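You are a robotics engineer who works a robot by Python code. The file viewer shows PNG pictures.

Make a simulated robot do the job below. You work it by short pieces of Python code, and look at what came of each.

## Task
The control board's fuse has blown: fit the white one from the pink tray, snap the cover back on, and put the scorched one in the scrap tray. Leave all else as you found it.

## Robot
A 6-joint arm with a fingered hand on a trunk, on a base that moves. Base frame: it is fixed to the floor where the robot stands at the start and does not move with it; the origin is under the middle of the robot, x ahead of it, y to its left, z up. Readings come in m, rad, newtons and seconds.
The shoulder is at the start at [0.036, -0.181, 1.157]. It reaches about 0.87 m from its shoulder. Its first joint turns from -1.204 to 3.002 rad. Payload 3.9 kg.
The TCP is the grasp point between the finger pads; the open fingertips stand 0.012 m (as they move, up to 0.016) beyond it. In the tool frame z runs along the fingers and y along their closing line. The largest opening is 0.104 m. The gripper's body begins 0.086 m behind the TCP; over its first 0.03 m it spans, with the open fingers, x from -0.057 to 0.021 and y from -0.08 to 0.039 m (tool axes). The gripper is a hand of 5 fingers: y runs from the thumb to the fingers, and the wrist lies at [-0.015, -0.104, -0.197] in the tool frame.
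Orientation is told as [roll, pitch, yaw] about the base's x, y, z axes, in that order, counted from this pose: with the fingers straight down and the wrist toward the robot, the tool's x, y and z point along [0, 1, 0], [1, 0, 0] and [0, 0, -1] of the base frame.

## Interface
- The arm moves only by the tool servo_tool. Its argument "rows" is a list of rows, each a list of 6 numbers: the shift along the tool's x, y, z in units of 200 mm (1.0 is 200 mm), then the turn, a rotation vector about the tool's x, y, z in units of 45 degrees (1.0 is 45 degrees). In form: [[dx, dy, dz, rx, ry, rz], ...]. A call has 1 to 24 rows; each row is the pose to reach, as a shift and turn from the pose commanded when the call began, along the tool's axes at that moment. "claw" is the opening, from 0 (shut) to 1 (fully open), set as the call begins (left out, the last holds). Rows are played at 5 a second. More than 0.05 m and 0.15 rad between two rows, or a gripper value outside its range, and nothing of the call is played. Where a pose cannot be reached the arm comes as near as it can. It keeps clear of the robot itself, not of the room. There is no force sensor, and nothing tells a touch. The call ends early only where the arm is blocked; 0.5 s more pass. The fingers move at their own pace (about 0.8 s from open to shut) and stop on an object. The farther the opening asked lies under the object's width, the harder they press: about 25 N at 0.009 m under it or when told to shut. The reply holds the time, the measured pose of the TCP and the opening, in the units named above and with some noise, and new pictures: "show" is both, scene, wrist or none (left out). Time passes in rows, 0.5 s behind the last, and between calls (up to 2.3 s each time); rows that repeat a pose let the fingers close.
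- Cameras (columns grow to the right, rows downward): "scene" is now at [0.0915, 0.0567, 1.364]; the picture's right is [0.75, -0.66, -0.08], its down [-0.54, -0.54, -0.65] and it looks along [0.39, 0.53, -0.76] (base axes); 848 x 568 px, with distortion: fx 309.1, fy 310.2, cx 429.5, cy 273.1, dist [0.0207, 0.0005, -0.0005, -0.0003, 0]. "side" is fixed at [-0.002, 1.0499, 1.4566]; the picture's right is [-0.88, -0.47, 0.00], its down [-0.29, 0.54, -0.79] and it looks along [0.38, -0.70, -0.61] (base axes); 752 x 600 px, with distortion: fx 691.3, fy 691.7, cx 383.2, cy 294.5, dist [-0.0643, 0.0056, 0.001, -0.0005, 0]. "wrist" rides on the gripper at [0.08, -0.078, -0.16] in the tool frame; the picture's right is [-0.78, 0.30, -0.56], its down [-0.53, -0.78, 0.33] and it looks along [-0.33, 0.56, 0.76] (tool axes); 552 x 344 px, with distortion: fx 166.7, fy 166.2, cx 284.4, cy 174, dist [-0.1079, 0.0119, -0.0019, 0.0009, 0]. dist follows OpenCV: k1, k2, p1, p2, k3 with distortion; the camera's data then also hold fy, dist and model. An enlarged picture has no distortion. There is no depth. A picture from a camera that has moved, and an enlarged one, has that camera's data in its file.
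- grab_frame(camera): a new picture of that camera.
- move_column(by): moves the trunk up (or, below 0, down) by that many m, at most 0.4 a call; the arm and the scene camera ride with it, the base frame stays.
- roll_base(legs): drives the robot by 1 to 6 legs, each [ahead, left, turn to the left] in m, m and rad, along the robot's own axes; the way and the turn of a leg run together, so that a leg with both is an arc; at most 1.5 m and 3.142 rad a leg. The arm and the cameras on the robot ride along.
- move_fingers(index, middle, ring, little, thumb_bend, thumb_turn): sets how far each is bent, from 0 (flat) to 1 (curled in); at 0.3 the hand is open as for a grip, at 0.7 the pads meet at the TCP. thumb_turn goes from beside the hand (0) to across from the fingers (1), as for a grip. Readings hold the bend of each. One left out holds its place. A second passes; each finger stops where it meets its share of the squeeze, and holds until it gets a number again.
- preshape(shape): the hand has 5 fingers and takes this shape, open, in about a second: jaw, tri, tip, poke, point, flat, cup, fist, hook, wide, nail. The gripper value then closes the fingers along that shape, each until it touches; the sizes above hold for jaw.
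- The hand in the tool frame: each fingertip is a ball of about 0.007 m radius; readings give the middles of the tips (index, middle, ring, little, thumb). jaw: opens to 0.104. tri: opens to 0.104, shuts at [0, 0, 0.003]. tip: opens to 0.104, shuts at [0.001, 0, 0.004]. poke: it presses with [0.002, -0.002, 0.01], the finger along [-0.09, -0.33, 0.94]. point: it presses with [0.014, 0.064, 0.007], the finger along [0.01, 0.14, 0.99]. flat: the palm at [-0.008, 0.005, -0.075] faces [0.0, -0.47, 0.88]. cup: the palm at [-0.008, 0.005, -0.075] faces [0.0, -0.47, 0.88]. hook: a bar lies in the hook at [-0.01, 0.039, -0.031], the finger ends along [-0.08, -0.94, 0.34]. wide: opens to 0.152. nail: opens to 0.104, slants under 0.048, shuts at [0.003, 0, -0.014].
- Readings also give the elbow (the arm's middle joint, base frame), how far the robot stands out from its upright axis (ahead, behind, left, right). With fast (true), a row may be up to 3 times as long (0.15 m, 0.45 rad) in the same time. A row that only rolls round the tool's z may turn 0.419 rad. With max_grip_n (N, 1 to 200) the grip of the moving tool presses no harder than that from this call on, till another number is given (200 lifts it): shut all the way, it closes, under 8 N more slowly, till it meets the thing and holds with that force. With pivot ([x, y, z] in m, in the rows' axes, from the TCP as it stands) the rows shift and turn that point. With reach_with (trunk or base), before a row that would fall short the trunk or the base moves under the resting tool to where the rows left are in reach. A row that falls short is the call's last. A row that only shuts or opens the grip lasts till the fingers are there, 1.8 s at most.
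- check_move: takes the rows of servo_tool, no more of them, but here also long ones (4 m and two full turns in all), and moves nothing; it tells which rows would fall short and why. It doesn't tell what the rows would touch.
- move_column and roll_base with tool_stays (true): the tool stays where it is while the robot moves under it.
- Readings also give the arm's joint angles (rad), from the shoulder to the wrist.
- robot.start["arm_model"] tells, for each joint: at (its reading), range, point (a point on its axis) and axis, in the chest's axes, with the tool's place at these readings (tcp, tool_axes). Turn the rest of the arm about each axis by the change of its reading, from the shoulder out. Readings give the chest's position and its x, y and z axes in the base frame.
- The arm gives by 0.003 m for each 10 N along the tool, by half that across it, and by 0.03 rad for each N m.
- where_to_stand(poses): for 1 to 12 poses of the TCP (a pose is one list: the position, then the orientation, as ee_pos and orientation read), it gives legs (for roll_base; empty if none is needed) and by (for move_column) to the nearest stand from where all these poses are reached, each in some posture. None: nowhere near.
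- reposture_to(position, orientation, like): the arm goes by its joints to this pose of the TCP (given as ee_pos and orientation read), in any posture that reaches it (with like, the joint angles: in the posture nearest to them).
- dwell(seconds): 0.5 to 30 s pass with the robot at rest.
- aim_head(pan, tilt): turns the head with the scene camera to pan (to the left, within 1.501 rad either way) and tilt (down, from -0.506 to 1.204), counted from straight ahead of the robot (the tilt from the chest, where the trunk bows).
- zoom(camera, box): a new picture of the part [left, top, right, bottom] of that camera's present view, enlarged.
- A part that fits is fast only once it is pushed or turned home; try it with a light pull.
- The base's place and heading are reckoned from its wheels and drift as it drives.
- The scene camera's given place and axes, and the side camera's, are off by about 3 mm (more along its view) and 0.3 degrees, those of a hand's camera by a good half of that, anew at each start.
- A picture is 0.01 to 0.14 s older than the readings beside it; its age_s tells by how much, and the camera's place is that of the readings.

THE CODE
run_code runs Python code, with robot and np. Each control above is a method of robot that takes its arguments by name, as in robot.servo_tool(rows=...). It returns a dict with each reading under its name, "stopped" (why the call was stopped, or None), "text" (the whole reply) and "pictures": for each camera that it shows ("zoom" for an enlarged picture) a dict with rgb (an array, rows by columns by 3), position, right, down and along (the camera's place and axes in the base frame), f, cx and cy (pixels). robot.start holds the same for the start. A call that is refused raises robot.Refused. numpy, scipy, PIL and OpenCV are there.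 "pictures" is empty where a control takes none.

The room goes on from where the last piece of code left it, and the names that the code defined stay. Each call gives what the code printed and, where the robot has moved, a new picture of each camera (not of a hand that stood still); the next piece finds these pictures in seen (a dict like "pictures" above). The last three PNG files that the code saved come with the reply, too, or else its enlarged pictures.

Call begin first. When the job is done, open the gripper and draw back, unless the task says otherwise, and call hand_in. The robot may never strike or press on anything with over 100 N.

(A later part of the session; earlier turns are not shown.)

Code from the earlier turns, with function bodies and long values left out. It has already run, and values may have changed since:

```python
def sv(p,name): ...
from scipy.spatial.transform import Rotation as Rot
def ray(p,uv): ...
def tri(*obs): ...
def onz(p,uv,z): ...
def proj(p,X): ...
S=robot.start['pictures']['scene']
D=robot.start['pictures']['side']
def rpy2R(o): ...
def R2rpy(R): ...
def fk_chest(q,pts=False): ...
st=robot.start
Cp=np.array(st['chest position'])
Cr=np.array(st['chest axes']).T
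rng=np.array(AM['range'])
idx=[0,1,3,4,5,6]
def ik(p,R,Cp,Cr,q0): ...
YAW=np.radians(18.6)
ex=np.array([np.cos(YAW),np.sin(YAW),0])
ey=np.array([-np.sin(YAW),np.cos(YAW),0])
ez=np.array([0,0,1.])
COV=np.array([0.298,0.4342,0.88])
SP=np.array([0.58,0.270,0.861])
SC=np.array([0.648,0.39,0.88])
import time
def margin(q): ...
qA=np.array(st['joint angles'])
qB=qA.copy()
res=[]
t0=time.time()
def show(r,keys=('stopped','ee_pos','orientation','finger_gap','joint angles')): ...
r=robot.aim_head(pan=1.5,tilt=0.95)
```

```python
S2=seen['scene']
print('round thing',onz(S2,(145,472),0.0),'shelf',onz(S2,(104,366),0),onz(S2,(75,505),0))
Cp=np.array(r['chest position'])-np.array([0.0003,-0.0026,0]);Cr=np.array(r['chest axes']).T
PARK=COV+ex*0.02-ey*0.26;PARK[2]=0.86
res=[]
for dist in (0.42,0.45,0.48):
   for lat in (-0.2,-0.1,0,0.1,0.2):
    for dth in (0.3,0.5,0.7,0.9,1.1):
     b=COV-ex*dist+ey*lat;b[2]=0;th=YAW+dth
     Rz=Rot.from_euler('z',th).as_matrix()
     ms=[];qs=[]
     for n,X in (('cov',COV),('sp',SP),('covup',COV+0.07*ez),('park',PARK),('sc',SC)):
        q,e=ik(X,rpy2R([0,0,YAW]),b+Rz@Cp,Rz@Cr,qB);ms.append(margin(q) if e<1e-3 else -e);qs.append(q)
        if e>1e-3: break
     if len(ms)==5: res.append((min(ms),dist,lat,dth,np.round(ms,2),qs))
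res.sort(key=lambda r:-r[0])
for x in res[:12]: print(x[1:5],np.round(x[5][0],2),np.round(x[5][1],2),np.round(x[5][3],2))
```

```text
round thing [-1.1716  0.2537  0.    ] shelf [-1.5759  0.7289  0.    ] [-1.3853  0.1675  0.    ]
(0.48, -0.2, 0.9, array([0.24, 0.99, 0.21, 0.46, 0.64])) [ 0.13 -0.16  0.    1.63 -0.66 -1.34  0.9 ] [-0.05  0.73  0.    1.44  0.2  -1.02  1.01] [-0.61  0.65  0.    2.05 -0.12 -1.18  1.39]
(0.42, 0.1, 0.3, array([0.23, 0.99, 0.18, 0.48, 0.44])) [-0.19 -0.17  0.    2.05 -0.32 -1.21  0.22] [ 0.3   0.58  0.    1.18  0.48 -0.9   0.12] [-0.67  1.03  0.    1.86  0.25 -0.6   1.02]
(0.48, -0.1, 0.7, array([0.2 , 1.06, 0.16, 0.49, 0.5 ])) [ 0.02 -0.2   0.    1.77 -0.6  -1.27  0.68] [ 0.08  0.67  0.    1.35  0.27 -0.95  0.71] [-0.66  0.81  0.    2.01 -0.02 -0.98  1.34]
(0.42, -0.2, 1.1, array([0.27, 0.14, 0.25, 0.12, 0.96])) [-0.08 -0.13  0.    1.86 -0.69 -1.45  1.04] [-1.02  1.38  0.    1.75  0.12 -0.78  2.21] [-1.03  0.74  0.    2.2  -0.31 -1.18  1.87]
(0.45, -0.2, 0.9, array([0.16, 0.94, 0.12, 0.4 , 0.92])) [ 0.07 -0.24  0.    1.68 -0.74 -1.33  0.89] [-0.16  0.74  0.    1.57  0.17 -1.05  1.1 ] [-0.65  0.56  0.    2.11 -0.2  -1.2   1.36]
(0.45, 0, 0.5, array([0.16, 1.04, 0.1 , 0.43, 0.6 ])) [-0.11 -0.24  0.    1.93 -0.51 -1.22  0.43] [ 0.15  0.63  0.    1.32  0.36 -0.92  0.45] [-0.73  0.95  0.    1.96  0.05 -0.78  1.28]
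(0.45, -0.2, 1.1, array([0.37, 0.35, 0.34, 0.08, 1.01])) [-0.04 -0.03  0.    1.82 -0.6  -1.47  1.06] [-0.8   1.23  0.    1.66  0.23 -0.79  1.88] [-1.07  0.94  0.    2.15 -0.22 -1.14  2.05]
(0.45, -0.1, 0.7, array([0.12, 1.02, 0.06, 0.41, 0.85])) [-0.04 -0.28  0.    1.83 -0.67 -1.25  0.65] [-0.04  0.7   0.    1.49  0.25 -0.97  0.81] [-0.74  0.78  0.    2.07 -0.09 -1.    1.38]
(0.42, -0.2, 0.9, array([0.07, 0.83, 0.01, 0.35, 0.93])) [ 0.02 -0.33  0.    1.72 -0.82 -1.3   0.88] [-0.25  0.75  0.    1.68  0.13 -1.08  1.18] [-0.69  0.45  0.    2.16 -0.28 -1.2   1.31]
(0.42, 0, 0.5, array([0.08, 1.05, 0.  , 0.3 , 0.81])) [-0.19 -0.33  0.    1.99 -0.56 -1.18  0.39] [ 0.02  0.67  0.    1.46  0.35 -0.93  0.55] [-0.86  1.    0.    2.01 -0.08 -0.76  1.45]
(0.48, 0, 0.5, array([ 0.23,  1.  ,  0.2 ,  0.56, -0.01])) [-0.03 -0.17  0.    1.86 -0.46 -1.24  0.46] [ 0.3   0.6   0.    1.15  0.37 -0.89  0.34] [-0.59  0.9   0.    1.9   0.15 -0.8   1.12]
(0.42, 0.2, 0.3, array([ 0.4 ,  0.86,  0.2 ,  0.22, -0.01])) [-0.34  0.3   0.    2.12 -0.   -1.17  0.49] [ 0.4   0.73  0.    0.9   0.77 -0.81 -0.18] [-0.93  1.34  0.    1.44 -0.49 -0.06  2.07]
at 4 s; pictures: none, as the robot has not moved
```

```python
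res=[]
for dist in (0.44,0.46,0.48):
   for lat in (-0.1,-0.05,0,0.05,0.1):
    for dth in (0.4,0.5,0.6,0.7,0.8,0.9):
     b=COV-ex*dist+ey*lat;b[2]=0;th=YAW+dth
     Rz=Rot.from_euler('z',th).as_matrix()
     ms=[];qs=[]
     for n,X in (('cov',COV),('sp',SP),('covup',COV+0.07*ez),('park',PARK),('sc',SC+0.02*ez)):
        q,e=ik(X,rpy2R([0,0,YAW]),b+Rz@Cp,Rz@Cr,qB);ms.append(margin(q) if e<1e-3 else -e);qs.append(q)
        if e>1e-3: break
     if len(ms)==5: res.append((min(ms),dist,lat,dth,np.round(ms,2),qs,b))
res.sort(key=lambda r:-r[0])
for x in res[:10]: print(x[1:5],np.round(x[5][0],2),np.round(x[5][1],2),np.round(x[5][3],2),x[6])
```

```text
(0.48, -0.1, 0.8, array([0.31, 1.02, 0.29, 0.19, 0.82])) [-0.03 -0.09  0.    1.84 -0.54 -1.33  0.78] [-0.13  0.84  0.    1.42  0.34 -0.88  0.93] [-0.97  1.1   0.    2.01 -0.13 -0.9   1.86] [-0.125   0.1863  0.    ]
(0.48, -0.05, 0.6, array([0.21, 1.04, 0.17, 0.5 , 0.48])) [-0.01 -0.19  0.    1.82 -0.54 -1.25  0.57] [ 0.18  0.64  0.    1.27  0.32 -0.92  0.54] [-0.65  0.87  0.    1.96  0.05 -0.89  1.27] [-0.141   0.2337  0.    ]
(0.44, 0.1, 0.4, array([0.39, 1.1 , 0.28, 0.16, 0.55])) [-0.21 -0.02  0.    2.05 -0.26 -1.24  0.4 ] [ 0.23  0.7   0.    1.16  0.56 -0.85  0.19] [-0.99  1.33  0.    1.74 -0.2  -0.4   1.86] [-0.1509  0.3886  0.    ]
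(0.48, -0.1, 0.7, array([0.2 , 1.06, 0.16, 0.49, 0.64])) [ 0.02 -0.2   0.    1.77 -0.6  -1.27  0.68] [ 0.08  0.67  0.    1.35  0.27 -0.95  0.71] [-0.66  0.81  0.    2.01 -0.02 -0.98  1.34] [-0.125   0.1863  0.    ]
(0.48, 0, 0.6, array([0.35, 1.15, 0.33, 0.16, 0.52])) [-0.1  -0.05  0.    1.92 -0.41 -1.28  0.59] [ 0.11  0.75  0.    1.24  0.45 -0.85  0.51] [-1.    1.28  0.    1.86 -0.14 -0.63  1.9 ] [-0.1569  0.2811  0.    ]
(0.46, -0.1, 0.8, array([0.25, 0.93, 0.22, 0.15, 0.98])) [-0.07 -0.15  0.    1.87 -0.59 -1.32  0.76] [-0.23  0.86  0.    1.51  0.31 -0.88  1.02] [-1.    1.07  0.    2.05 -0.18 -0.92  1.88] [-0.1061  0.1927  0.    ]
(0.44, 0.05, 0.4, array([0.19, 1.01, 0.14, 0.46, 0.62])) [-0.14 -0.21  0.    1.98 -0.42 -1.21  0.32] [ 0.24  0.6   0.    1.24  0.42 -0.91  0.27] [-0.69  0.99  0.    1.91  0.14 -0.69  1.16] [-0.135   0.3412  0.    ]
(0.46, 0, 0.5, array([0.18, 1.02, 0.14, 0.47, 0.58])) [-0.08 -0.22  0.    1.91 -0.49 -1.23  0.44] [ 0.2   0.62  0.    1.27  0.37 -0.91  0.41] [-0.68  0.94  0.    1.94  0.08 -0.79  1.23] [-0.138   0.2875  0.    ]
(0.44, -0.1, 0.8, array([0.19, 0.84, 0.14, 0.13, 0.97])) [-0.11 -0.21  0.    1.91 -0.64 -1.3   0.74] [-0.31  0.89  0.    1.59  0.28 -0.89  1.11] [-1.02  1.01  0.    2.09 -0.22 -0.95  1.85] [-0.0871  0.1991  0.    ]
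(0.48, -0.05, 0.7, array([0.32, 1.13, 0.3 , 0.12, 0.71])) [-0.07 -0.08  0.    1.89 -0.48 -1.3   0.68] [-0.02  0.79  0.    1.35  0.39 -0.86  0.73] [-1.03  1.25  0.    1.94 -0.16 -0.76  1.97] [-0.141   0.2337  0.    ]
at 4 s; pictures: none, as the robot has not moved
```

```python
r=robot.roll_base(legs=[[-0.147,0.287,0.0],[0,0,0.925]]);print(r['text'])
r=robot.aim_head(pan=-0.75,tilt=0.95);print(r['text'])
```

```text
time_s: 8.8
ee_pos: [0.2492, 0.4668, 1.1188]
orientation: [0.002, 0.001, 0.884]
finger_gap: 0.1034
shape: jaw
bend: [0.3, 0.3, 0.3, 0.3, 0.3, 0.97]
fingertips: [[0.0064, 0.058, 0.0027], [-0.0108, 0.0592, 0.0041], [-0.0282, 0.059, -0.0005], [-0.0431, 0.0566, -0.019], [0.0005, -0.0594, 0.002]]
joint angles: [0.386, 0.609, 0.0, 2.332, -2.506, 1.941, -2.705]
elbow: [0.2264, 0.1622, 1.1009]
trunk travel left (down, up): [-0.443, 0.014]
robot x, y, heading: [-0.1501, 0.2926, 0.887]
stands out: [0.465, 0.3, 0.288, 0.449]
chest position: [-0.1637, 0.2673, 1.3402]
chest axes: [[0.6348, 0.7727, -0.0017], [-0.7727, 0.6348, 0.0027], [0.0031, -0.0004, 1.0]]
head pan, tilt: [1.497, 0.949]
time_s: 11.3
ee_pos: [0.249, 0.4665, 1.1189]
orientation: [0.002, 0.001, 0.884]
finger_gap: 0.1034
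shape: jaw
bend: [0.3, 0.3, 0.3, 0.3, 0.3, 0.97]
fingertips: [[0.0064, 0.058, 0.0027], [-0.0108, 0.0592, 0.0041], [-0.0282, 0.059, -0.0005], [-0.0431, 0.0566, -0.019], [0.0005, -0.0594, 0.002]]
joint angles: [0.386, 0.609, 0.0, 2.334, -2.506, 1.941, -2.705]
elbow: [0.2264, 0.1622, 1.1009]
trunk travel left (down, up): [-0.443, 0.014]
robot x, y, heading: [-0.1501, 0.2926, 0.887]
stands out: [0.464, 0.3, 0.288, 0.449]
chest position: [-0.1638, 0.2668, 1.3402]
chest axes: [[0.6348, 0.7727, -0.0013], [-0.7727, 0.6348, 0.0028], [0.003, -0.0008, 1.0]]
head pan, tilt: [-0.749, 0.949]
at 11 s; pictures: scene, wrist, side
```

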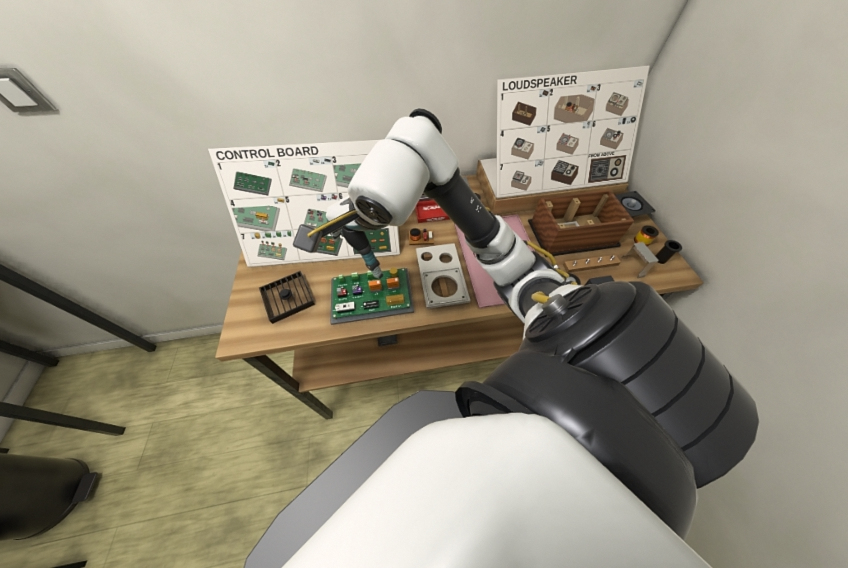

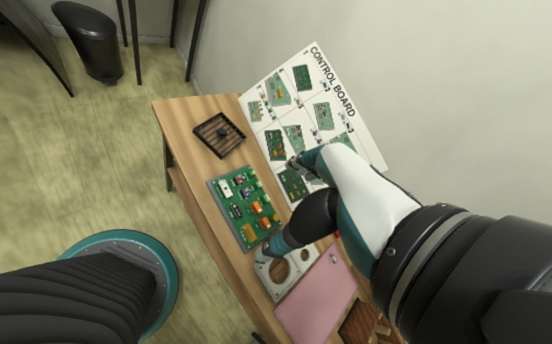

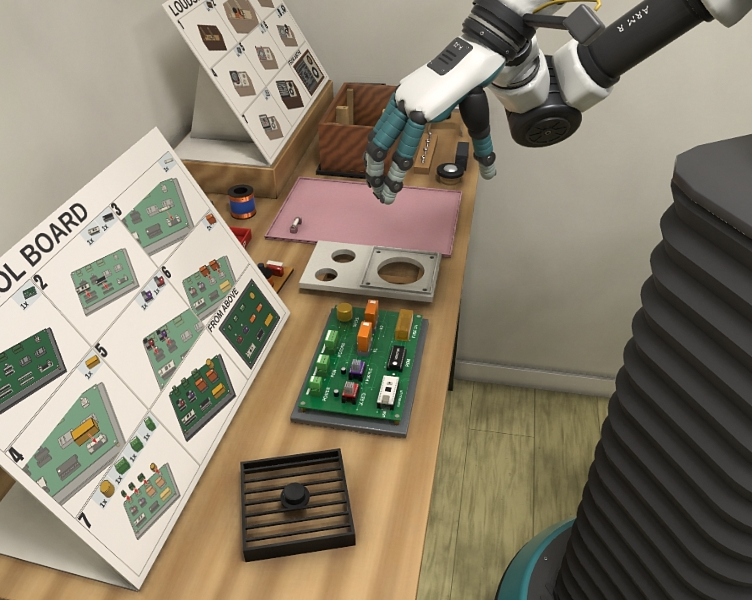

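```python
def B(X): # board coordinates relative to the cover
    X=np.array(X);d=X-COV;return np.array([d@ex,d@ey,X[2]])
def W(x,y,z): 
    X=COV+ex*x+ey*y;X[2]=z;return X
print('sheet top right',B(tri((S,(489,96)),(D,(157,128)))[0]),'bottom right',B(tri((S,(451,239)),(D,(291,315)))[0]))
Cp=np.array(r['chest position']);Cr=np.array(r['chest axes']).T
qn=np.array(r['joint angles'])
def fkw(q):
    p,R,P=fk_chest(q,True);return Cp+Cr@p,Cr@R,[Cp+Cr@x for x in P]
for tgt in (W(-0.05,-0.1,1.08),W(-0.03,-0.15,1.05),W(0,-0.1,1.0)):
  qt,e=ik(tgt,rpy2R([0,0,YAW]),Cp,Cr,qB);print(qt,e)
  for s in np.linspace(0,1,9):
    p,R,P=fkw(qn+(qt-qn)*s);cam=p+R@np.array([0.08,-0.078,-0.16]);print('  ',round(s,2),B(p),B(cam),B(P[5]),B(P[3]))
```

```text
sheet top right [ 0.3151 -0.0432  1.1115] bottom right [ 0.164  -0.0299  0.8491]
[ 0.0497  0.0647  0.      2.5133 -0.3946 -2.0071  0.3182] 0.027574362425747668
   0.0 [-0.0382  0.0489  1.1208] [-0.1468  0.0753  1.2808] [-0.1187 -0.0192  1.3181] [-0.1536 -0.2337  1.1008]
   0.12 [-0.0933  0.1594  1.1973] [-0.1713  0.069   1.3517] [-0.1376 -0.0245  1.3168] [-0.1688 -0.2209  1.084 ]
   0.25 [-0.1542  0.1899  1.33  ] [-0.165   0.0124  1.4104] [-0.1511 -0.0333  1.3165] [-0.1857 -0.2083  1.0686]
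   0.38 [-0.1635  0.1262  1.4602] [-0.1219 -0.0585  1.413 ] [-0.1591 -0.0443  1.3155] [-0.2042 -0.1958  1.0547]
   0.5 [-0.103   0.0098  1.5179] [-0.0744 -0.0951  1.3559] [-0.1619 -0.0558  1.3123] [-0.2241 -0.1835  1.0425]
   0.62 [-0.0095 -0.0934  1.4688] [-0.0594 -0.0809  1.2805] [-0.1605 -0.0664  1.306 ] [-0.2452 -0.1713  1.0321]
   0.75 [ 0.0541 -0.1384  1.3362] [-0.0793 -0.0399  1.2333] [-0.1565 -0.0746  1.2961] [-0.2673 -0.1593  1.0236]
   0.88 [ 0.0438 -0.1247  1.1831] [-0.1053 -0.0054  1.2233] [-0.1514 -0.0793  1.2826] [-0.2902 -0.1474  1.0171]
   1.0 [-0.0396 -0.0861  1.07  ] [-0.1156  0.0103  1.2218] [-0.1468 -0.08    1.2663] [-0.3135 -0.1356  1.0127]
[-0.272   0.705   0.      2.5133  0.1199 -1.8097  0.9723] 0.0330721774226611
   0.0 [-0.0382  0.0489  1.1208] [-0.1468  0.0753  1.2808] [-0.1187 -0.0192  1.3181] [-0.1536 -0.2337  1.1008]
   0.12 [-0.1015  0.139   1.1754] [-0.1643  0.0609  1.3428] [-0.1358 -0.0355  1.3111] [-0.1696 -0.2475  1.0931]
   0.25 [-0.1631  0.1682  1.2845] [-0.1426  0.0073  1.393 ] [-0.1466 -0.0537  1.3072] [-0.1859 -0.2615  1.0873]
   0.38 [-0.1611  0.1289  1.4018] [-0.0862 -0.0505  1.385 ] [-0.1504 -0.0721  1.3043] [-0.2024 -0.2756  1.0833]
   0.5 [-0.0826  0.0533  1.4597] [-0.045  -0.0763  1.3187] [-0.1479 -0.089   1.2999] [-0.219  -0.2897  1.0812]
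   0.62 [ 0.0232 -0.0182  1.4183] [-0.0536 -0.0666  1.2456] [-0.1407 -0.1033  1.2921] [-0.2356 -0.3037  1.0808]
   0.75 [ 0.0868 -0.0669  1.2954] [-0.0885 -0.0445  1.2126] [-0.1313 -0.1141  1.2791] [-0.2519 -0.3176  1.0823]
   0.88 [ 0.0703 -0.0997  1.1491] [-0.1021 -0.0312  1.2095] [-0.1225 -0.1212  1.2604] [-0.2679 -0.3312  1.0855]
   1.0 [-0.0154 -0.1345  1.0375] [-0.0867 -0.0356  1.1899] [-0.1174 -0.1251  1.2364] [-0.2835 -0.3445  1.0903]
[-0.2207  0.4717  0.      2.3868  0.0191 -1.6481  0.7928] 3.46754713651086e-10
   0.0 [-0.0382  0.0489  1.1208] [-0.1468  0.0753  1.2808] [-0.1187 -0.0192  1.3181] [-0.1536 -0.2337  1.1008]
   0.12 [-0.099   0.1424  1.173 ] [-0.1609  0.0651  1.3412] [-0.1323 -0.0314  1.3099] [-0.171  -0.2391  1.0886]
   0.25 [-0.1546  0.1758  1.2799] [-0.1362  0.0153  1.3893] [-0.1396 -0.0461  1.3038] [-0.1894 -0.245   1.0778]
   0.38 [-0.148   0.1394  1.3946] [-0.0781 -0.0422  1.38  ] [-0.1403 -0.0619  1.2972] [-0.2087 -0.2513  1.0685]
   0.5 [-0.0685  0.0621  1.4497] [-0.0328 -0.0704  1.311 ] [-0.1354 -0.0771  1.2879] [-0.2288 -0.2582  1.0607]
   0.62 [ 0.0373 -0.0143  1.4055] [-0.0351 -0.0615  1.2306] [-0.1267 -0.0907  1.2739] [-0.2495 -0.2653  1.0546]
   0.75 [ 0.1025 -0.0638  1.2779] [-0.0681 -0.0366  1.187 ] [-0.1167 -0.1018  1.254 ] [-0.2708 -0.2728  1.0503]
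   0.88 [ 0.0878 -0.0867  1.1233] [-0.0872 -0.0198  1.1778] [-0.1084 -0.1099  1.2282] [-0.2925 -0.2804  1.0477]
   1.0 [ 0.  -0.1  1. ] [-0.078 -0.02   1.16 ] [-0.1045 -0.115   1.1972] [-0.3145 -0.2882  1.0469]
at 11 s; pictures: none, as the robot has not moved
```

```python
qt,e=ik(W(0,-0.1,1.0),rpy2R([0,0,YAW]),Cp,Cr,qB)
for s in (0.2,0.4,0.6,0.8,1.0):
    q=qn+(qt-qn)*s;p,R,P=fkw(q)
    try:
        r=robot.reposture_to(position=[float(v) for v in p],orientation=[float(v) for v in R2rpy(R)],like=[float(v) for v in q]);print(s,q);show(r)
    except robot.Refused as e_:
        print('refused',s,e_);break
    if r['stopped'] or np.abs(np.array(r['joint angles'])-q).max()>0.4: break
print(r['text'])
```

```text
0.2 [ 0.2647  0.5815  0.      2.3446 -2.001   1.2232 -2.0054]
{'stopped': None, 'ee_pos': [0.1143, 0.5538, 1.2318], 'orientation': [1.119, 0.001, 0.84], 'finger_gap': 0.1039, 'joint angles': [0.271, 0.564, 0.0, 2.349, -2.012, 1.239, -2.002]}
0.4 [ 0.1433  0.5541  0.      2.3551 -1.4959  0.5054 -1.3059]
{'stopped': None, 'ee_pos': [0.1283, 0.5096, 1.4124], 'orientation': [2.457, 0.353, 1.254], 'finger_gap': 0.1039, 'joint angles': [0.154, 0.55, 0.0, 2.356, -1.511, 0.518, -1.286]}
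0.6 [ 0.022   0.5266  0.      2.3657 -0.9909 -0.2125 -0.6063]
{'stopped': None, 'ee_pos': [0.3139, 0.4379, 1.422], 'orientation': [-2.426, -0.059, 1.834], 'finger_gap': 0.1039, 'joint angles': [-0.557, 2.039, 0.0, 2.356, -1.143, -1.557, 0.454]}
time_s: 19.3
ee_pos: [0.3139, 0.4379, 1.422]
orientation: [-2.426, -0.059, 1.834]
finger_gap: 0.1039
shape: jaw
bend: [0.3, 0.3, 0.3, 0.3, 0.3, 0.97]
fingertips: [[0.0064, 0.058, 0.0027], [-0.0108, 0.0592, 0.0041], [-0.0282, 0.059, -0.0005], [-0.0431, 0.0566, -0.019], [0.0005, -0.0594, 0.002]]
joint angles: [-0.557, 2.039, 0.0, 2.356, -1.143, -1.557, 0.454]
elbow: [0.2921, 0.0777, 1.4513]
trunk travel left (down, up): [-0.443, 0.014]
robot x, y, heading: [-0.1501, 0.2926, 0.887]
stands out: [0.459, 0.3, 0.287, 0.562]
chest position: [-0.1641, 0.2653, 1.3395]
chest axes: [[0.6348, 0.7727, -0.0011], [-0.7727, 0.6348, 0.0034], [0.0033, -0.0013, 1.0]]
head pan, tilt: [-0.749, 0.949]
at 19 s; pictures: scene, wrist, side
```

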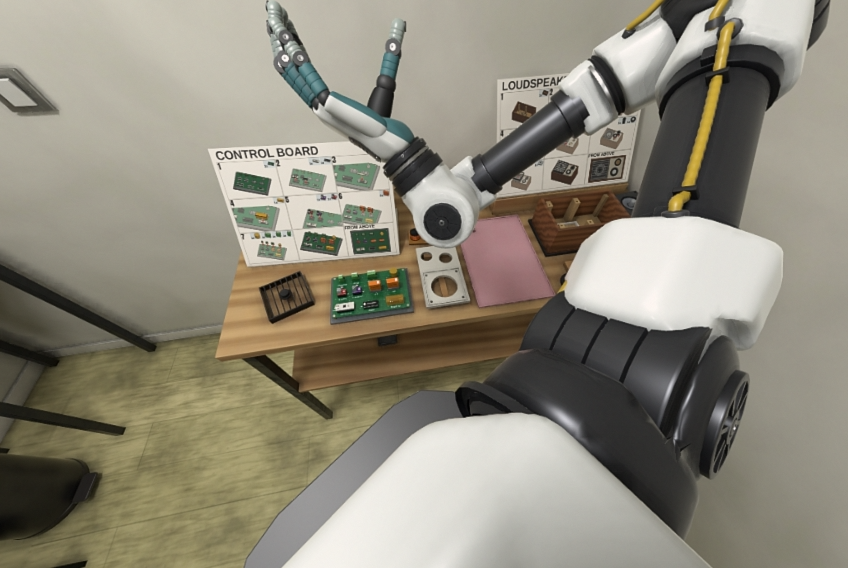

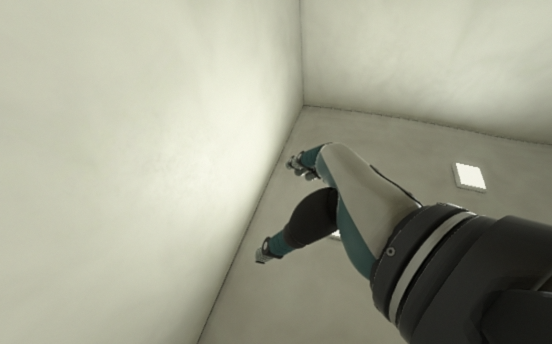

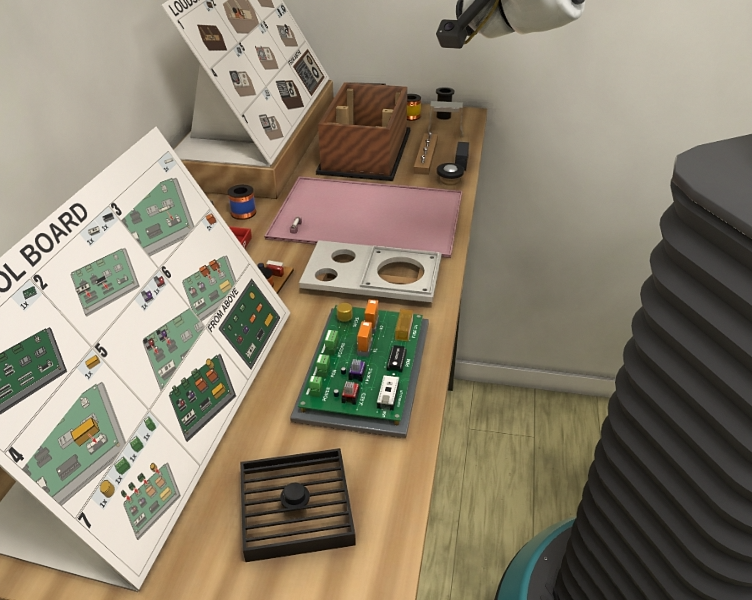

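```python
zc3=robot.zoom(camera='scene',box=[370,280,420,315])['pictures']['zoom']; sv(zc3,'z1.png')
zc4=robot.zoom(camera='scene',box=[322,255,427,327])['pictures']['zoom']; sv(zc4,'z2.png')
Cp=np.array(r['chest position']);Cr=np.array(r['chest axes']).T
qn=np.array(r['joint angles'])
def jdet(q):
    p0,R0_=fk_chest(q);J=[]
    for i in idx:
        d=np.zeros(7);d[i]=1e-5;p,R=fk_chest(q+d);J.append(np.r_[(p-p0),0.2*Rot.from_matrix(R@R0_.T).as_rotvec()]/1e-5)
    return np.linalg.det(np.array(J))*1e4
for s in np.linspace(0,1,11):
    q=qn+(qt-qn)*s;p,R,P=fkw(q);cam=p+R@np.array([0.08,-0.078,-0.16]);print('  ',round(s,2),B(p),B(cam),B(P[5]),B(P[3]),round(jdet(q),2))
```

```text
0.0 [0.0141 0.0001 1.423 ] [-0.0342 -0.0649  1.2454] [-0.132  -0.0874  1.2779] [-0.1198 -0.3385  1.4512] 0.51
   0.1 [ 0.0487 -0.0518  1.4113] [-0.0322 -0.0788  1.2358] [-0.1267 -0.095   1.2794] [-0.1329 -0.3699  1.4131] 0.45
   0.2 [ 0.0747 -0.1029  1.3866] [-0.0326 -0.0889  1.2242] [-0.1215 -0.1033  1.2791] [-0.1488 -0.3939  1.3711] 0.38
   0.3 [ 0.0917 -0.149   1.3497] [-0.0351 -0.0948  1.2116] [-0.1164 -0.1117  1.2766] [-0.1669 -0.4099  1.3264] 0.3
   0.4 [ 0.0997 -0.1859  1.3024] [-0.0392 -0.0962  1.1987] [-0.1118 -0.1197  1.2715] [-0.1868 -0.4173  1.2802] 0.2
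   0.5 [ 0.0989 -0.2103  1.2477] [-0.0446 -0.0931  1.1863] [-0.1079 -0.1266  1.2637] [-0.2077 -0.416   1.2338] 0.09
   0.6 [ 0.0902 -0.2199  1.1891] [-0.0508 -0.0856  1.1754] [-0.105  -0.1315  1.2533] [-0.2294 -0.4061  1.1886] -0.04
   0.7 [ 0.0747 -0.2131  1.1308] [-0.0575 -0.0741  1.1666] [-0.1032 -0.1337  1.2406] [-0.2512 -0.3877  1.146 ] -0.17
   0.8 [ 0.0535 -0.1901  1.077 ] [-0.0646 -0.0591  1.1606] [-0.1026 -0.1322  1.2264] [-0.273  -0.3616  1.1073] -0.31
   0.9 [ 0.028  -0.1519  1.0319] [-0.0717 -0.0413  1.158 ] [-0.1033 -0.1266  1.2113] [-0.2944 -0.3285  1.0736] -0.44
   1.0 [-0.0008 -0.1011  0.9992] [-0.0788 -0.0212  1.1592] [-0.1053 -0.1162  1.1964] [-0.3153 -0.2894  1.046 ] -0.57
at 19 s; pictures: z1.png, z2.png
```

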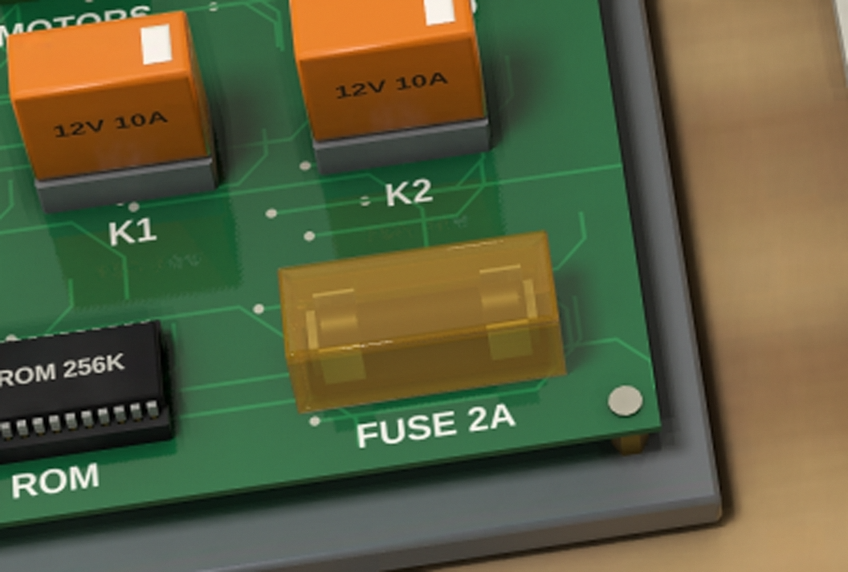

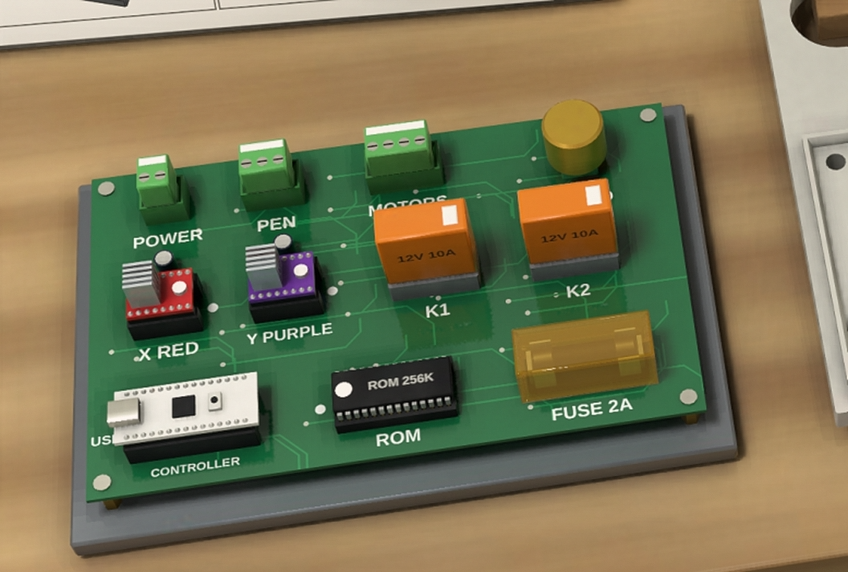

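```python
for s in (0.3,0.85,1.0):
    q=qn+(qt-qn)*s;p,R,P=fkw(q)
    try:
        r=robot.reposture_to(position=[float(v) for v in p],orientation=[float(v) for v in R2rpy(R)],like=[float(v) for v in q]);print(s,q);show(r)
    except robot.Refused as e_:
        print('refused',s,e_);break
    if r['stopped'] or np.abs(np.array(r['joint angles'])-q).max()>0.4: break
print(r['text'])
```

```text
0.3 [-0.4561  1.5688  0.      2.3652 -0.7944 -1.5843  0.5556]
{'stopped': None, 'ee_pos': [0.4325, 0.3207, 1.3496], 'orientation': [-1.817, -0.421, 1.322], 'finger_gap': 0.1039, 'joint angles': [-0.456, 1.566, 0.0, 2.377, -0.801, -1.59, 0.543]}
0.85 [-0.2712  0.7068  0.      2.3822 -0.1552 -1.6344  0.7419]
{'stopped': None, 'ee_pos': [0.3908, 0.2821, 1.0524], 'orientation': [-0.343, -0.203, 0.386], 'finger_gap': 0.1039, 'joint angles': [-0.265, 0.681, 0.0, 2.388, -0.175, -1.644, 0.716]}
1.0 [-0.2207  0.4717  0.      2.3868  0.0191 -1.6481  0.7928]
{'stopped': None, 'ee_pos': [0.329, 0.337, 1.0], 'orientation': [0.003, 0.001, 0.322], 'finger_gap': 0.1039, 'joint angles': [-0.223, 0.461, 0.0, 2.393, 0.009, -1.651, 0.785]}
time_s: 25.1
ee_pos: [0.329, 0.337, 1.0]
orientation: [0.003, 0.001, 0.322]
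finger_gap: 0.1039
shape: jaw
bend: [0.3, 0.3, 0.3, 0.3, 0.3, 0.97]
fingertips: [[0.0064, 0.058, 0.0027], [-0.0108, 0.0592, 0.0041], [-0.0282, 0.059, -0.0005], [-0.0431, 0.0566, -0.019], [0.0005, -0.0594, 0.002]]
joint angles: [-0.223, 0.461, 0.0, 2.393, 0.009, -1.651, 0.785]
elbow: [0.0878, 0.0617, 1.0445]
trunk travel left (down, up): [-0.443, 0.014]
robot x, y, heading: [-0.1501, 0.2926, 0.887]
stands out: [0.403, 0.3, 0.288, 0.417]
chest position: [-0.1656, 0.2656, 1.3406]
chest axes: [[0.6348, 0.7727, -0.0004], [-0.7727, 0.6348, 0.0029], [0.0025, -0.0015, 1.0]]
head pan, tilt: [-0.749, 0.949]
at 25 s; pictures: scene, wrist, side
```

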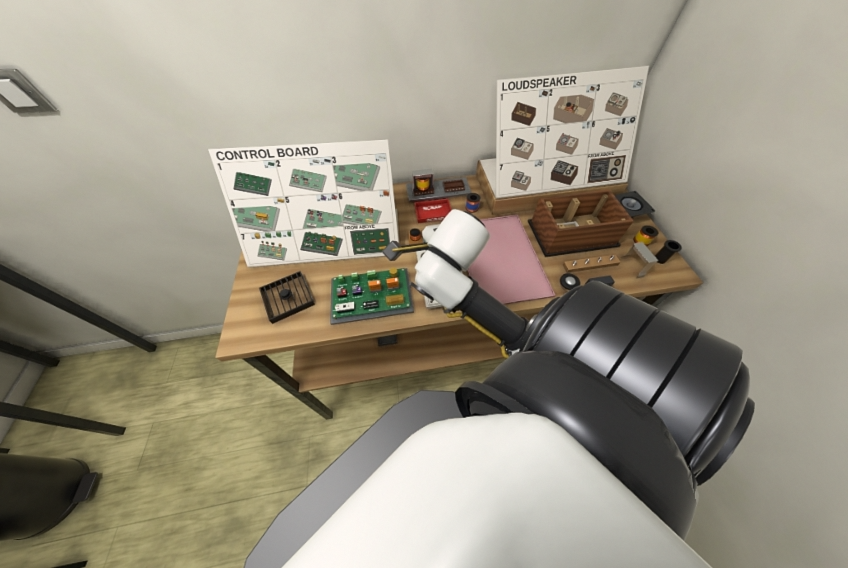

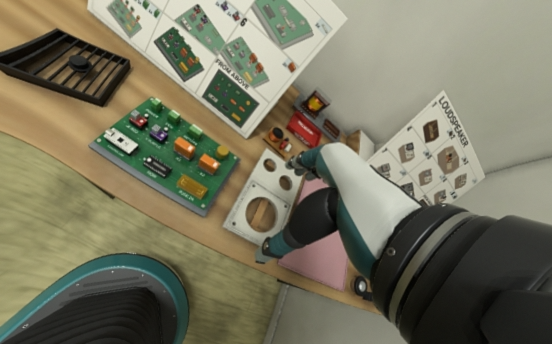

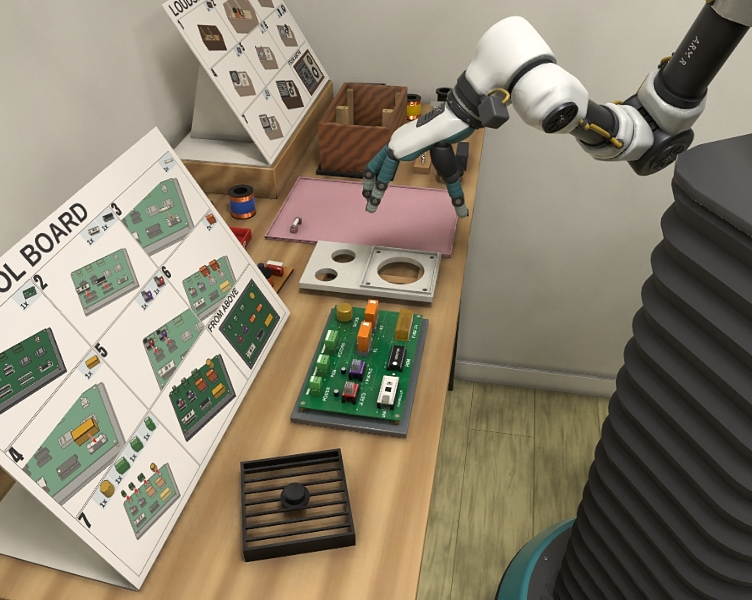

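```python
CMD={'p':W(0,-0.1,1.0),'R':rpy2R([0,0,YAW])}
CMD['p'],CMD['R'],_=fkw(qt)
LOG=[]
def mkrows(p,R,step=0.02,astep=0.08,hold=0):
    p0,R0_=CMD['p'],CMD['R']
    d=R0_.T@(np.array(p)-p0);rv=Rot.from_matrix(R0_.T@R).as_rotvec()
    n=int(max(1,np.ceil(np.linalg.norm(d)/step-1e-9),np.ceil(np.linalg.norm(rv)/astep-1e-9)))
    rows=[[float(v) for v in np.r_[d*k/n/0.2,rv*k/n/(np.pi/4)]] for k in range(1,n+1)]
    return rows+[rows[-1]]*hold
def go(p=None,R=None,step=0.02,astep=0.08,hold=0,quiet=False,**kw):
    p=CMD['p'].copy() if p is None else np.array(p,float);R=CMD['R'] if R is None else R
    rows=mkrows(p,R,step,astep,hold);assert len(rows)<=24,len(rows)
    r=robot.servo_tool(rows=rows,**kw)
    CMD['p']=p;CMD['R']=R;LOG.append(r)
    if r['stopped']: print('STOPPED',r['stopped']);print(r['text'])
    if not quiet: print('cmd',B(p),'meas',B(r['ee_pos']),'ori',r['orientation'],'gap',r['finger_gap'])
    return r
for shp in ('tip','nail','tri'):
    r=robot.preshape(shape=shp);print(shp,r['finger_gap'],r['bend'],r['fingertips'])
    for c in (0.3,0.16,0.06):
        r=go(claw=c,hold=3,quiet=True);print('  ',c,r['finger_gap'],r['bend'],r['fingertips'])
        if c==0.16:
            sv(robot.zoom(camera='side',box=[350,110,490,240])['pictures']['zoom'],shp+'.png')
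print(r['text'])
```

```text
tip 0.0975 [0.31, 0.92, 0.94, 0.93, 0.3, 0.97] [[0.0001, 0.0582, 0.0026], [-0.0092, -0.0047, -0.0455], [-0.0248, -0.0068, -0.0531], [-0.0368, -0.0093, -0.0559], [0.0005, -0.0594, 0.002]]
   0.3 0.0304 [0.58, 0.93, 0.95, 0.96, 0.58, 1.0] [[0.0003, 0.0222, 0.0034], [-0.0088, -0.0046, -0.0471], [-0.0253, -0.0063, -0.0557], [-0.037, -0.008, -0.0626], [-0.0003, -0.0237, 0.0035]]
   0.16 0.0164 [0.63, 0.93, 0.95, 0.96, 0.63, 1.0] [[0.0, 0.0156, 0.0035], [-0.0088, -0.0046, -0.0471], [-0.0257, -0.0068, -0.0546], [-0.0357, -0.0089, -0.0619], [0.0004, -0.0161, 0.0025]]
   0.06 0.0065 [0.67, 0.93, 0.95, 0.96, 0.67, 1.0] [[0.0006, 0.0099, 0.0038], [-0.0088, -0.0046, -0.0471], [-0.0257, -0.0068, -0.0546], [-0.0357, -0.0089, -0.0619], [-0.0004, -0.0111, 0.0027]]
nail 0.0964 [0.32, 0.93, 0.95, 0.96, 0.3, 0.97] [[-0.0002, 0.0566, 0.0021], [-0.0076, -0.0039, -0.0475], [-0.0257, -0.0068, -0.0546], [-0.0357, -0.0089, -0.0619], [-0.0003, -0.0586, 0.0024]]
   0.3 0.0307 [0.7, 0.93, 0.95, 0.96, 0.5, 1.0] [[0.0021, 0.023, -0.0142], [-0.0085, -0.0048, -0.0475], [-0.0257, -0.0068, -0.0546], [-0.0357, -0.0089, -0.0619], [0.0017, -0.0235, -0.0141]]
   0.16 0.0169 [0.73, 0.93, 0.95, 0.96, 0.5, 1.0] [[0.0034, 0.0162, -0.0134], [-0.0085, -0.0048, -0.0475], [-0.0257, -0.0068, -0.0546], [-0.0369, -0.0084, -0.061], [0.0025, -0.0157, -0.015]]
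   0.06 0.0059 [0.74, 0.93, 0.95, 0.96, 0.5, 1.0] [[0.0044, 0.0108, -0.0127], [-0.0076, -0.0033, -0.0468], [-0.0257, -0.0068, -0.0546], [-0.0367, -0.0088, -0.0618], [0.0023, -0.0111, -0.0145]]
tri 0.0941 [0.33, 0.34, 0.95, 0.96, 0.34, 0.96] [[0.0068, 0.0563, 0.0039], [-0.0101, 0.0545, 0.0047], [-0.0257, -0.0068, -0.0546], [-0.0367, -0.0088, -0.0618], [0.0003, -0.0571, 0.0021]]
   0.3 0.0307 [0.58, 0.58, 0.95, 0.96, 0.58, 1.0] [[0.0079, 0.0236, 0.0047], [-0.0095, 0.0232, 0.0044], [-0.0257, -0.0068, -0.0546], [-0.0367, -0.0088, -0.0618], [-0.0003, -0.0227, 0.0033]]
   0.16 0.0158 [0.63, 0.64, 0.95, 0.96, 0.64, 1.0] [[0.0087, 0.0154, 0.0036], [-0.0093, 0.0151, 0.0039], [-0.0257, -0.0068, -0.0546], [-0.0367, -0.0088, -0.0618], [0.0002, -0.0159, 0.0032]]
   0.06 0.0065 [0.68, 0.68, 0.95, 0.96, 0.68, 1.0] [[0.0095, 0.0096, 0.0038], [-0.0083, 0.0097, 0.0032], [-0.0255, -0.0072, -0.0557], [-0.0367, -0.0088, -0.0618], [-0.0004, -0.0096, 0.0026]]
time_s: 44.1
ee_pos: [0.3291, 0.3369, 1.0]
orientation: [0.004, 0.0, 0.322]
finger_gap: 0.0065
shape: tri
bend: [0.68, 0.68, 0.95, 0.96, 0.68, 1.0]
fingertips: [[0.0095, 0.0096, 0.0038], [-0.0083, 0.0097, 0.0032], [-0.0255, -0.0072, -0.0557], [-0.0367, -0.0088, -0.0618], [-0.0004, -0.0096, 0.0026]]
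joint angles: [-0.223, 0.461, 0.0, 2.393, 0.009, -1.651, 0.787]
elbow: [0.0878, 0.0617, 1.0445]
joints allow a turn about the tool's z of: [0.873, -0.175]
trunk travel left (down, up): [-0.443, 0.014]
robot x, y, heading: [-0.1501, 0.2926, 0.887]
stands out: [0.382, 0.3, 0.288, 0.405]
chest position: [-0.1657, 0.2656, 1.3406]
chest axes: [[0.6348, 0.7727, -0.0004], [-0.7727, 0.6348, 0.0029], [0.0025, -0.0015, 1.0]]
head pan, tilt: [-0.749, 0.949]
at 44 s; pictures: scene, wrist, side, tip.png, nail.png, tri.png
```

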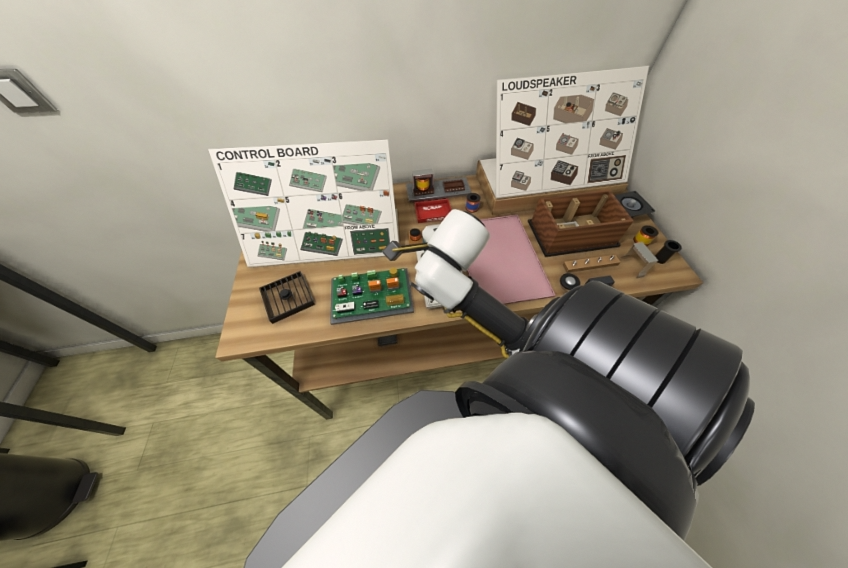

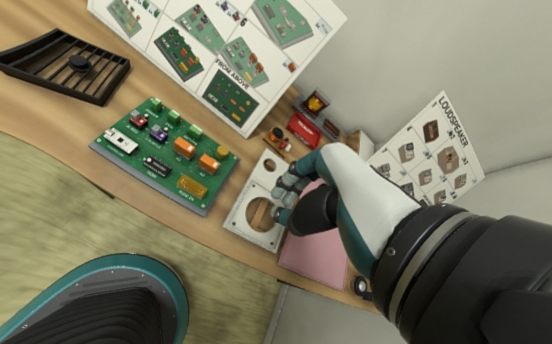

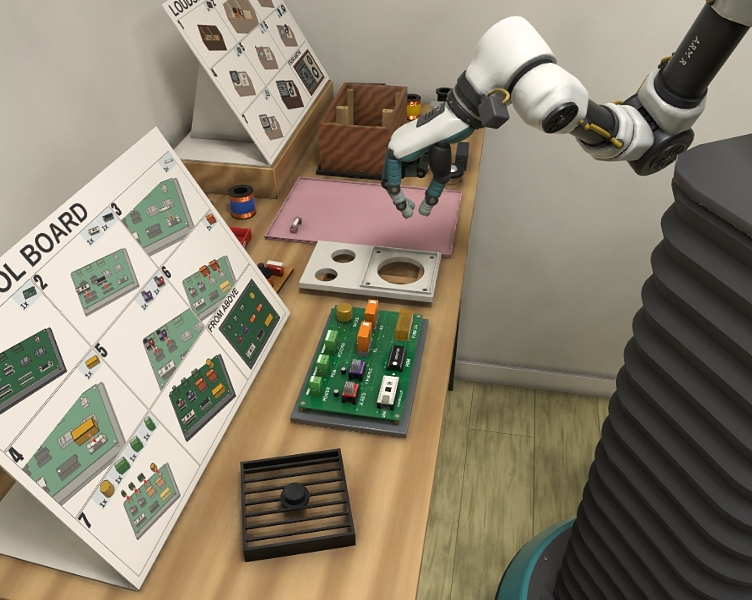

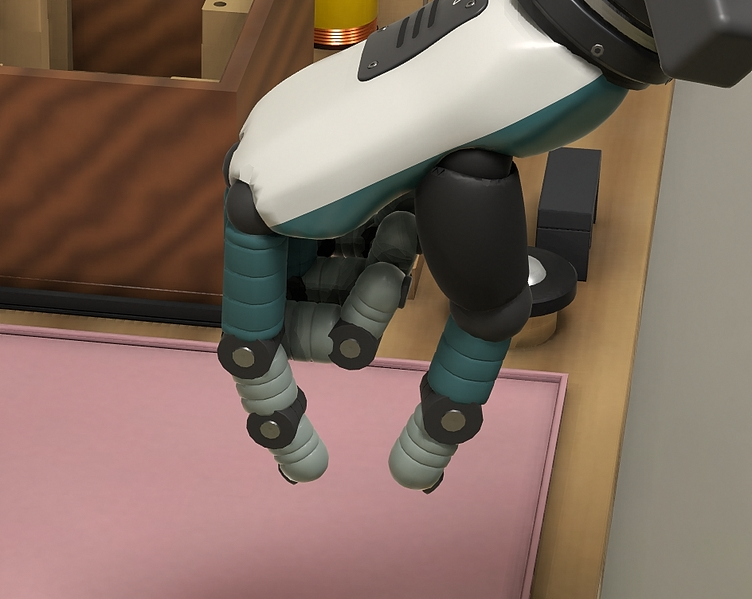

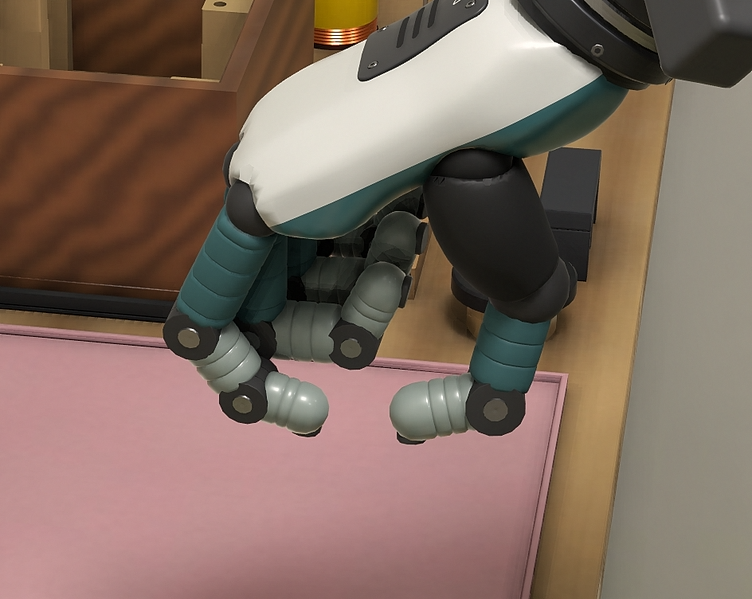

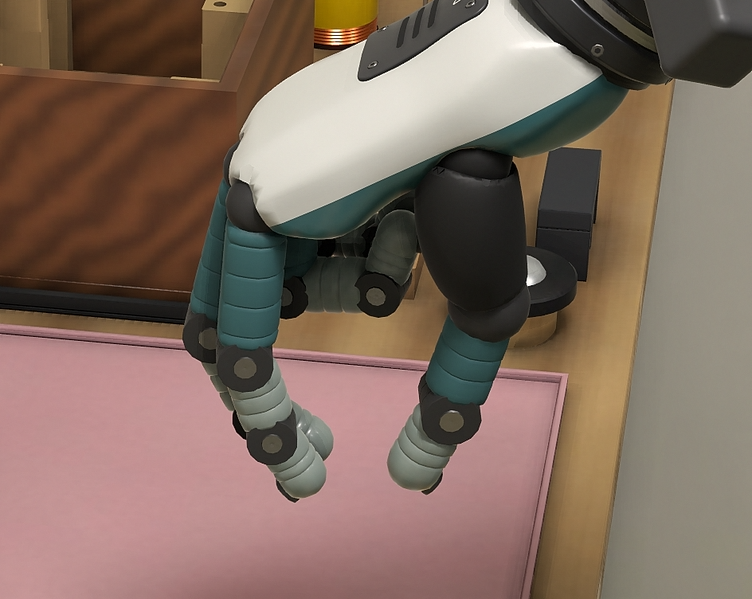

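```python
def Z(cam,box,name=None):
    p=robot.zoom(camera=cam,box=[int(round(v)) for v in box])['pictures']['zoom']
    if name: sv(p,name)
    return p
zw1=Z('wrist',[85,90,250,220],'z1.png')
zw2=Z('wrist',[160,160,240,215],'z2.png')
zs3=Z('side',[280,280,460,440])
zs4=Z('side',[345,290,435,362],'z3.png')
for n,uv in dict(a=(278,269),b=(547,231),c=(557,319),d=(286,357)).items(): print(n,B(onz(zc3,uv,0.8866)))
for n,uv in dict(screw=(625,401),dot=(315,421)).items(): print(n,B(onz(zc3,uv,0.870)))
for n,uv in dict(s1=(688,397),s2=(648,115),s3=(106,188),s4=(101,482)).items(): print(n,B(onz(zc4,uv,0.8705)))
for n,uv in dict(s1=(557,135),s3=(125,460),s4=(477,508)).items(): print('side',n,B(onz(zs3,uv,0.8705)))
```

```text
a [0.006  0.0165 0.8866]
b [ 0.0049 -0.0261  0.8866]
c [-0.0114 -0.0253  0.8866]
d [-0.0101  0.017   0.8866]
screw [-0.0184 -0.034   0.87  ]
dot [-0.0127  0.0146  0.87  ]
s1 [-0.0189 -0.0338  0.8705]
s2 [ 0.0911 -0.0368  0.8705]
s3 [0.0956 0.1428 0.8705]
s4 [-0.0141  0.1459  0.8705]
side s1 [-0.0134 -0.0314  0.8705]
side s3 [0.0976 0.1481 0.8705]
side s4 [-0.0126  0.1492  0.8705]
at 44 s; pictures: z1.png, z2.png, z3.png
```

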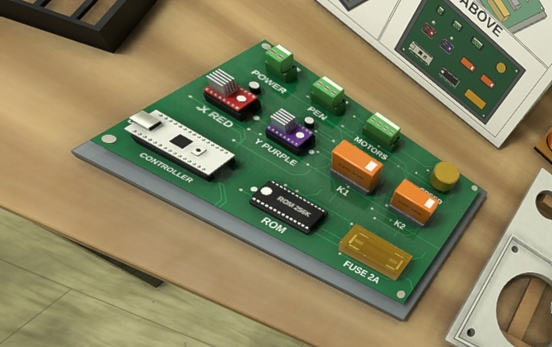

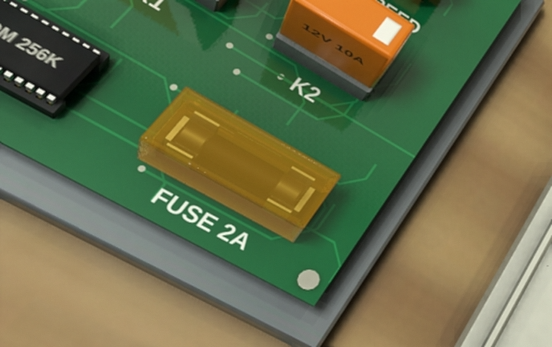

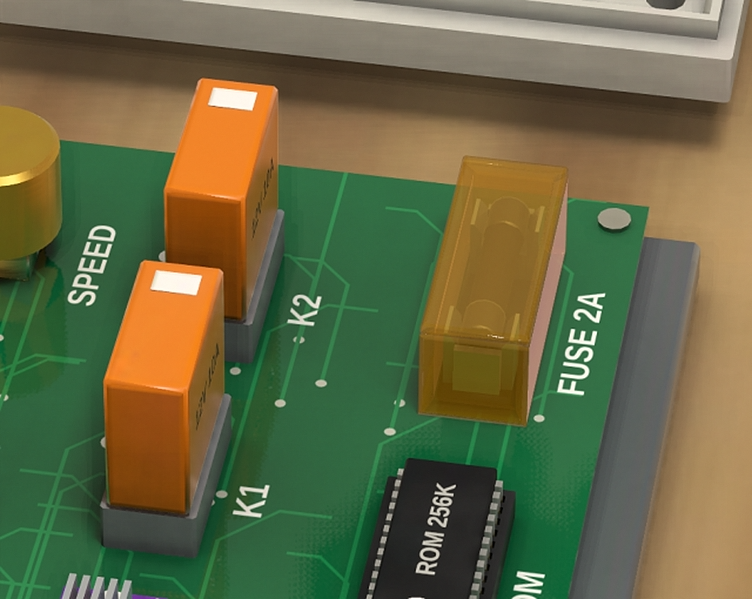

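```python
for n,uw,us in (('s1',(401,294),(688,397)),('s2',(476,188),(648,115)),('s3',(267,45),(106,188)),('s4',(108,139),(101,482))):
    X,e=tri((zw1,uw),(zc4,us));print(n,B(X),e,B(onz(zw1,uw,0.8705)))
for n,uw,us in (('a',(185,86),(278,269)),('b',(341,172),(547,231)),('c',(303,228),(557,319)),('d',(139,138),(286,357)),('screw',(308,279),(625,401)),('dot',(141,169),(315,421))):
    X,e=tri((zw2,uw),(zc3,us));print(n,B(X),e,B(onz(zw2,uw,0.8866 if len(n)==1 else 0.8703)))
print('K2 socket foot',B(onz(zs4,(249,364),0.870)),'K2 top corner (z .90)',B(onz(zs4,(245,199),0.90)),B(onz(zs4,(245,199),0.905)))
print({k:v for k,v in zw2.items() if k!='rgb'})
```

```text
s1 [-0.0089 -0.0342  0.853 ] [0.0001 0.0001] [-0.0128 -0.0334  0.8705]
s2 [ 0.13   -0.0397  0.8183] [0.0013 0.0013] [ 0.0984 -0.0379  0.8705]
s3 [0.1038 0.1454 0.865 ] [0.0034 0.0034] [0.1041 0.1443 0.8705]
s4 [-0.0079  0.1493  0.8633] [0.0023 0.0023] [-0.0079  0.1472  0.8705]
a [0.0169 0.0187 0.8701] [0.0015 0.0015] [0.012  0.0178 0.8866]
b [ 0.0192 -0.0257  0.8636] [0.0007 0.0007] [ 0.0116 -0.0246  0.8866]
c [-0.0013 -0.0252  0.8698] [0.0004 0.0004] [-0.0058 -0.0246  0.8866]
d [-0.0012  0.019   0.8725] [0.0013 0.0013] [-0.0046  0.0182  0.8866]
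screw [-0.0089 -0.0341  0.8533] [0.0003 0.0003] [-0.0127 -0.0331  0.8703]
dot [-0.0032  0.0165  0.8543] [0.0012 0.0012] [-0.0068  0.0156  0.8703]
K2 socket foot [0.0377 0.0133 0.87  ] K2 top corner (z .90) [0.0388 0.0096 0.9   ] [0.0376 0.0156 0.905 ]
{'position': array([0.2303, 0.389 , 1.1597]), 'right': array([ 0.5284, -0.6429,  0.5546]), 'down': array([-0.5663, -0.7536, -0.3339]), 'along': array([ 0.6325, -0.1377, -0.7621]), 'f': 972.1, 'cx': 798.7, 'cy': 86.2, 'age_s': 0.037}
at 44 s; pictures: none, as the robot has not moved
```

```python
COV0,ex0,ey0,YAW0=COV.copy(),ex.copy(),ey.copy(),YAW
COV=COV0+ex0*0.003-ey0*0.003;YAW=np.radians(17.1)
ex=np.array([np.cos(YAW),np.sin(YAW),0]);ey=np.array([-np.sin(YAW),np.cos(YAW),0])
RD=rpy2R([0,0,YAW])
print(robot.check_move(rows=mkrows(W(0,0,0.94),RD))['text'])
r=go(W(0,0,0.94),RD,claw=0.23,hold=2);print(r['joint angles'],r['fingertips'])
zw3=Z('wrist',[150,110,350,250],'z1.png')
zs5=Z('side',[345,235,465,355],'z2.png')
```

```text
would fall short: row 4, 5, 6 (row 4: the arm would meet the robot's body; short by 0.006 m and 0.0 rad; no clear posture reaches the last pose from here; it does with the base 0.071 m ahead and 0.071 to the left; it does with the tool turned by [-0.07, 0.244, 0.0] rad about the base axes; with reach_with the robot looks for a place from which the rows are in reach)
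fingertips at the last pose, as now bent (base frame): [[0.309, 0.444, 0.936], [0.314, 0.427, 0.936], [0.302, 0.406, 0.996], [0.305, 0.396, 1.002], [0.292, 0.429, 0.937]]
cmd [0.   0.   0.94] meas [-0.0033 -0.0365  0.9619] ori [0.004, 0.003, 0.307] gap 0.0246
[-0.077, 0.021, 0.0, 2.203, -0.316, -1.566, 0.494] [[0.0094, 0.0193, 0.0044], [-0.0087, 0.0191, 0.0035], [-0.0255, -0.0072, -0.0557], [-0.0367, -0.0088, -0.0618], [0.0002, -0.0196, 0.003]]
at 45 s; pictures: scene, wrist, side, z1.png, z2.png
```

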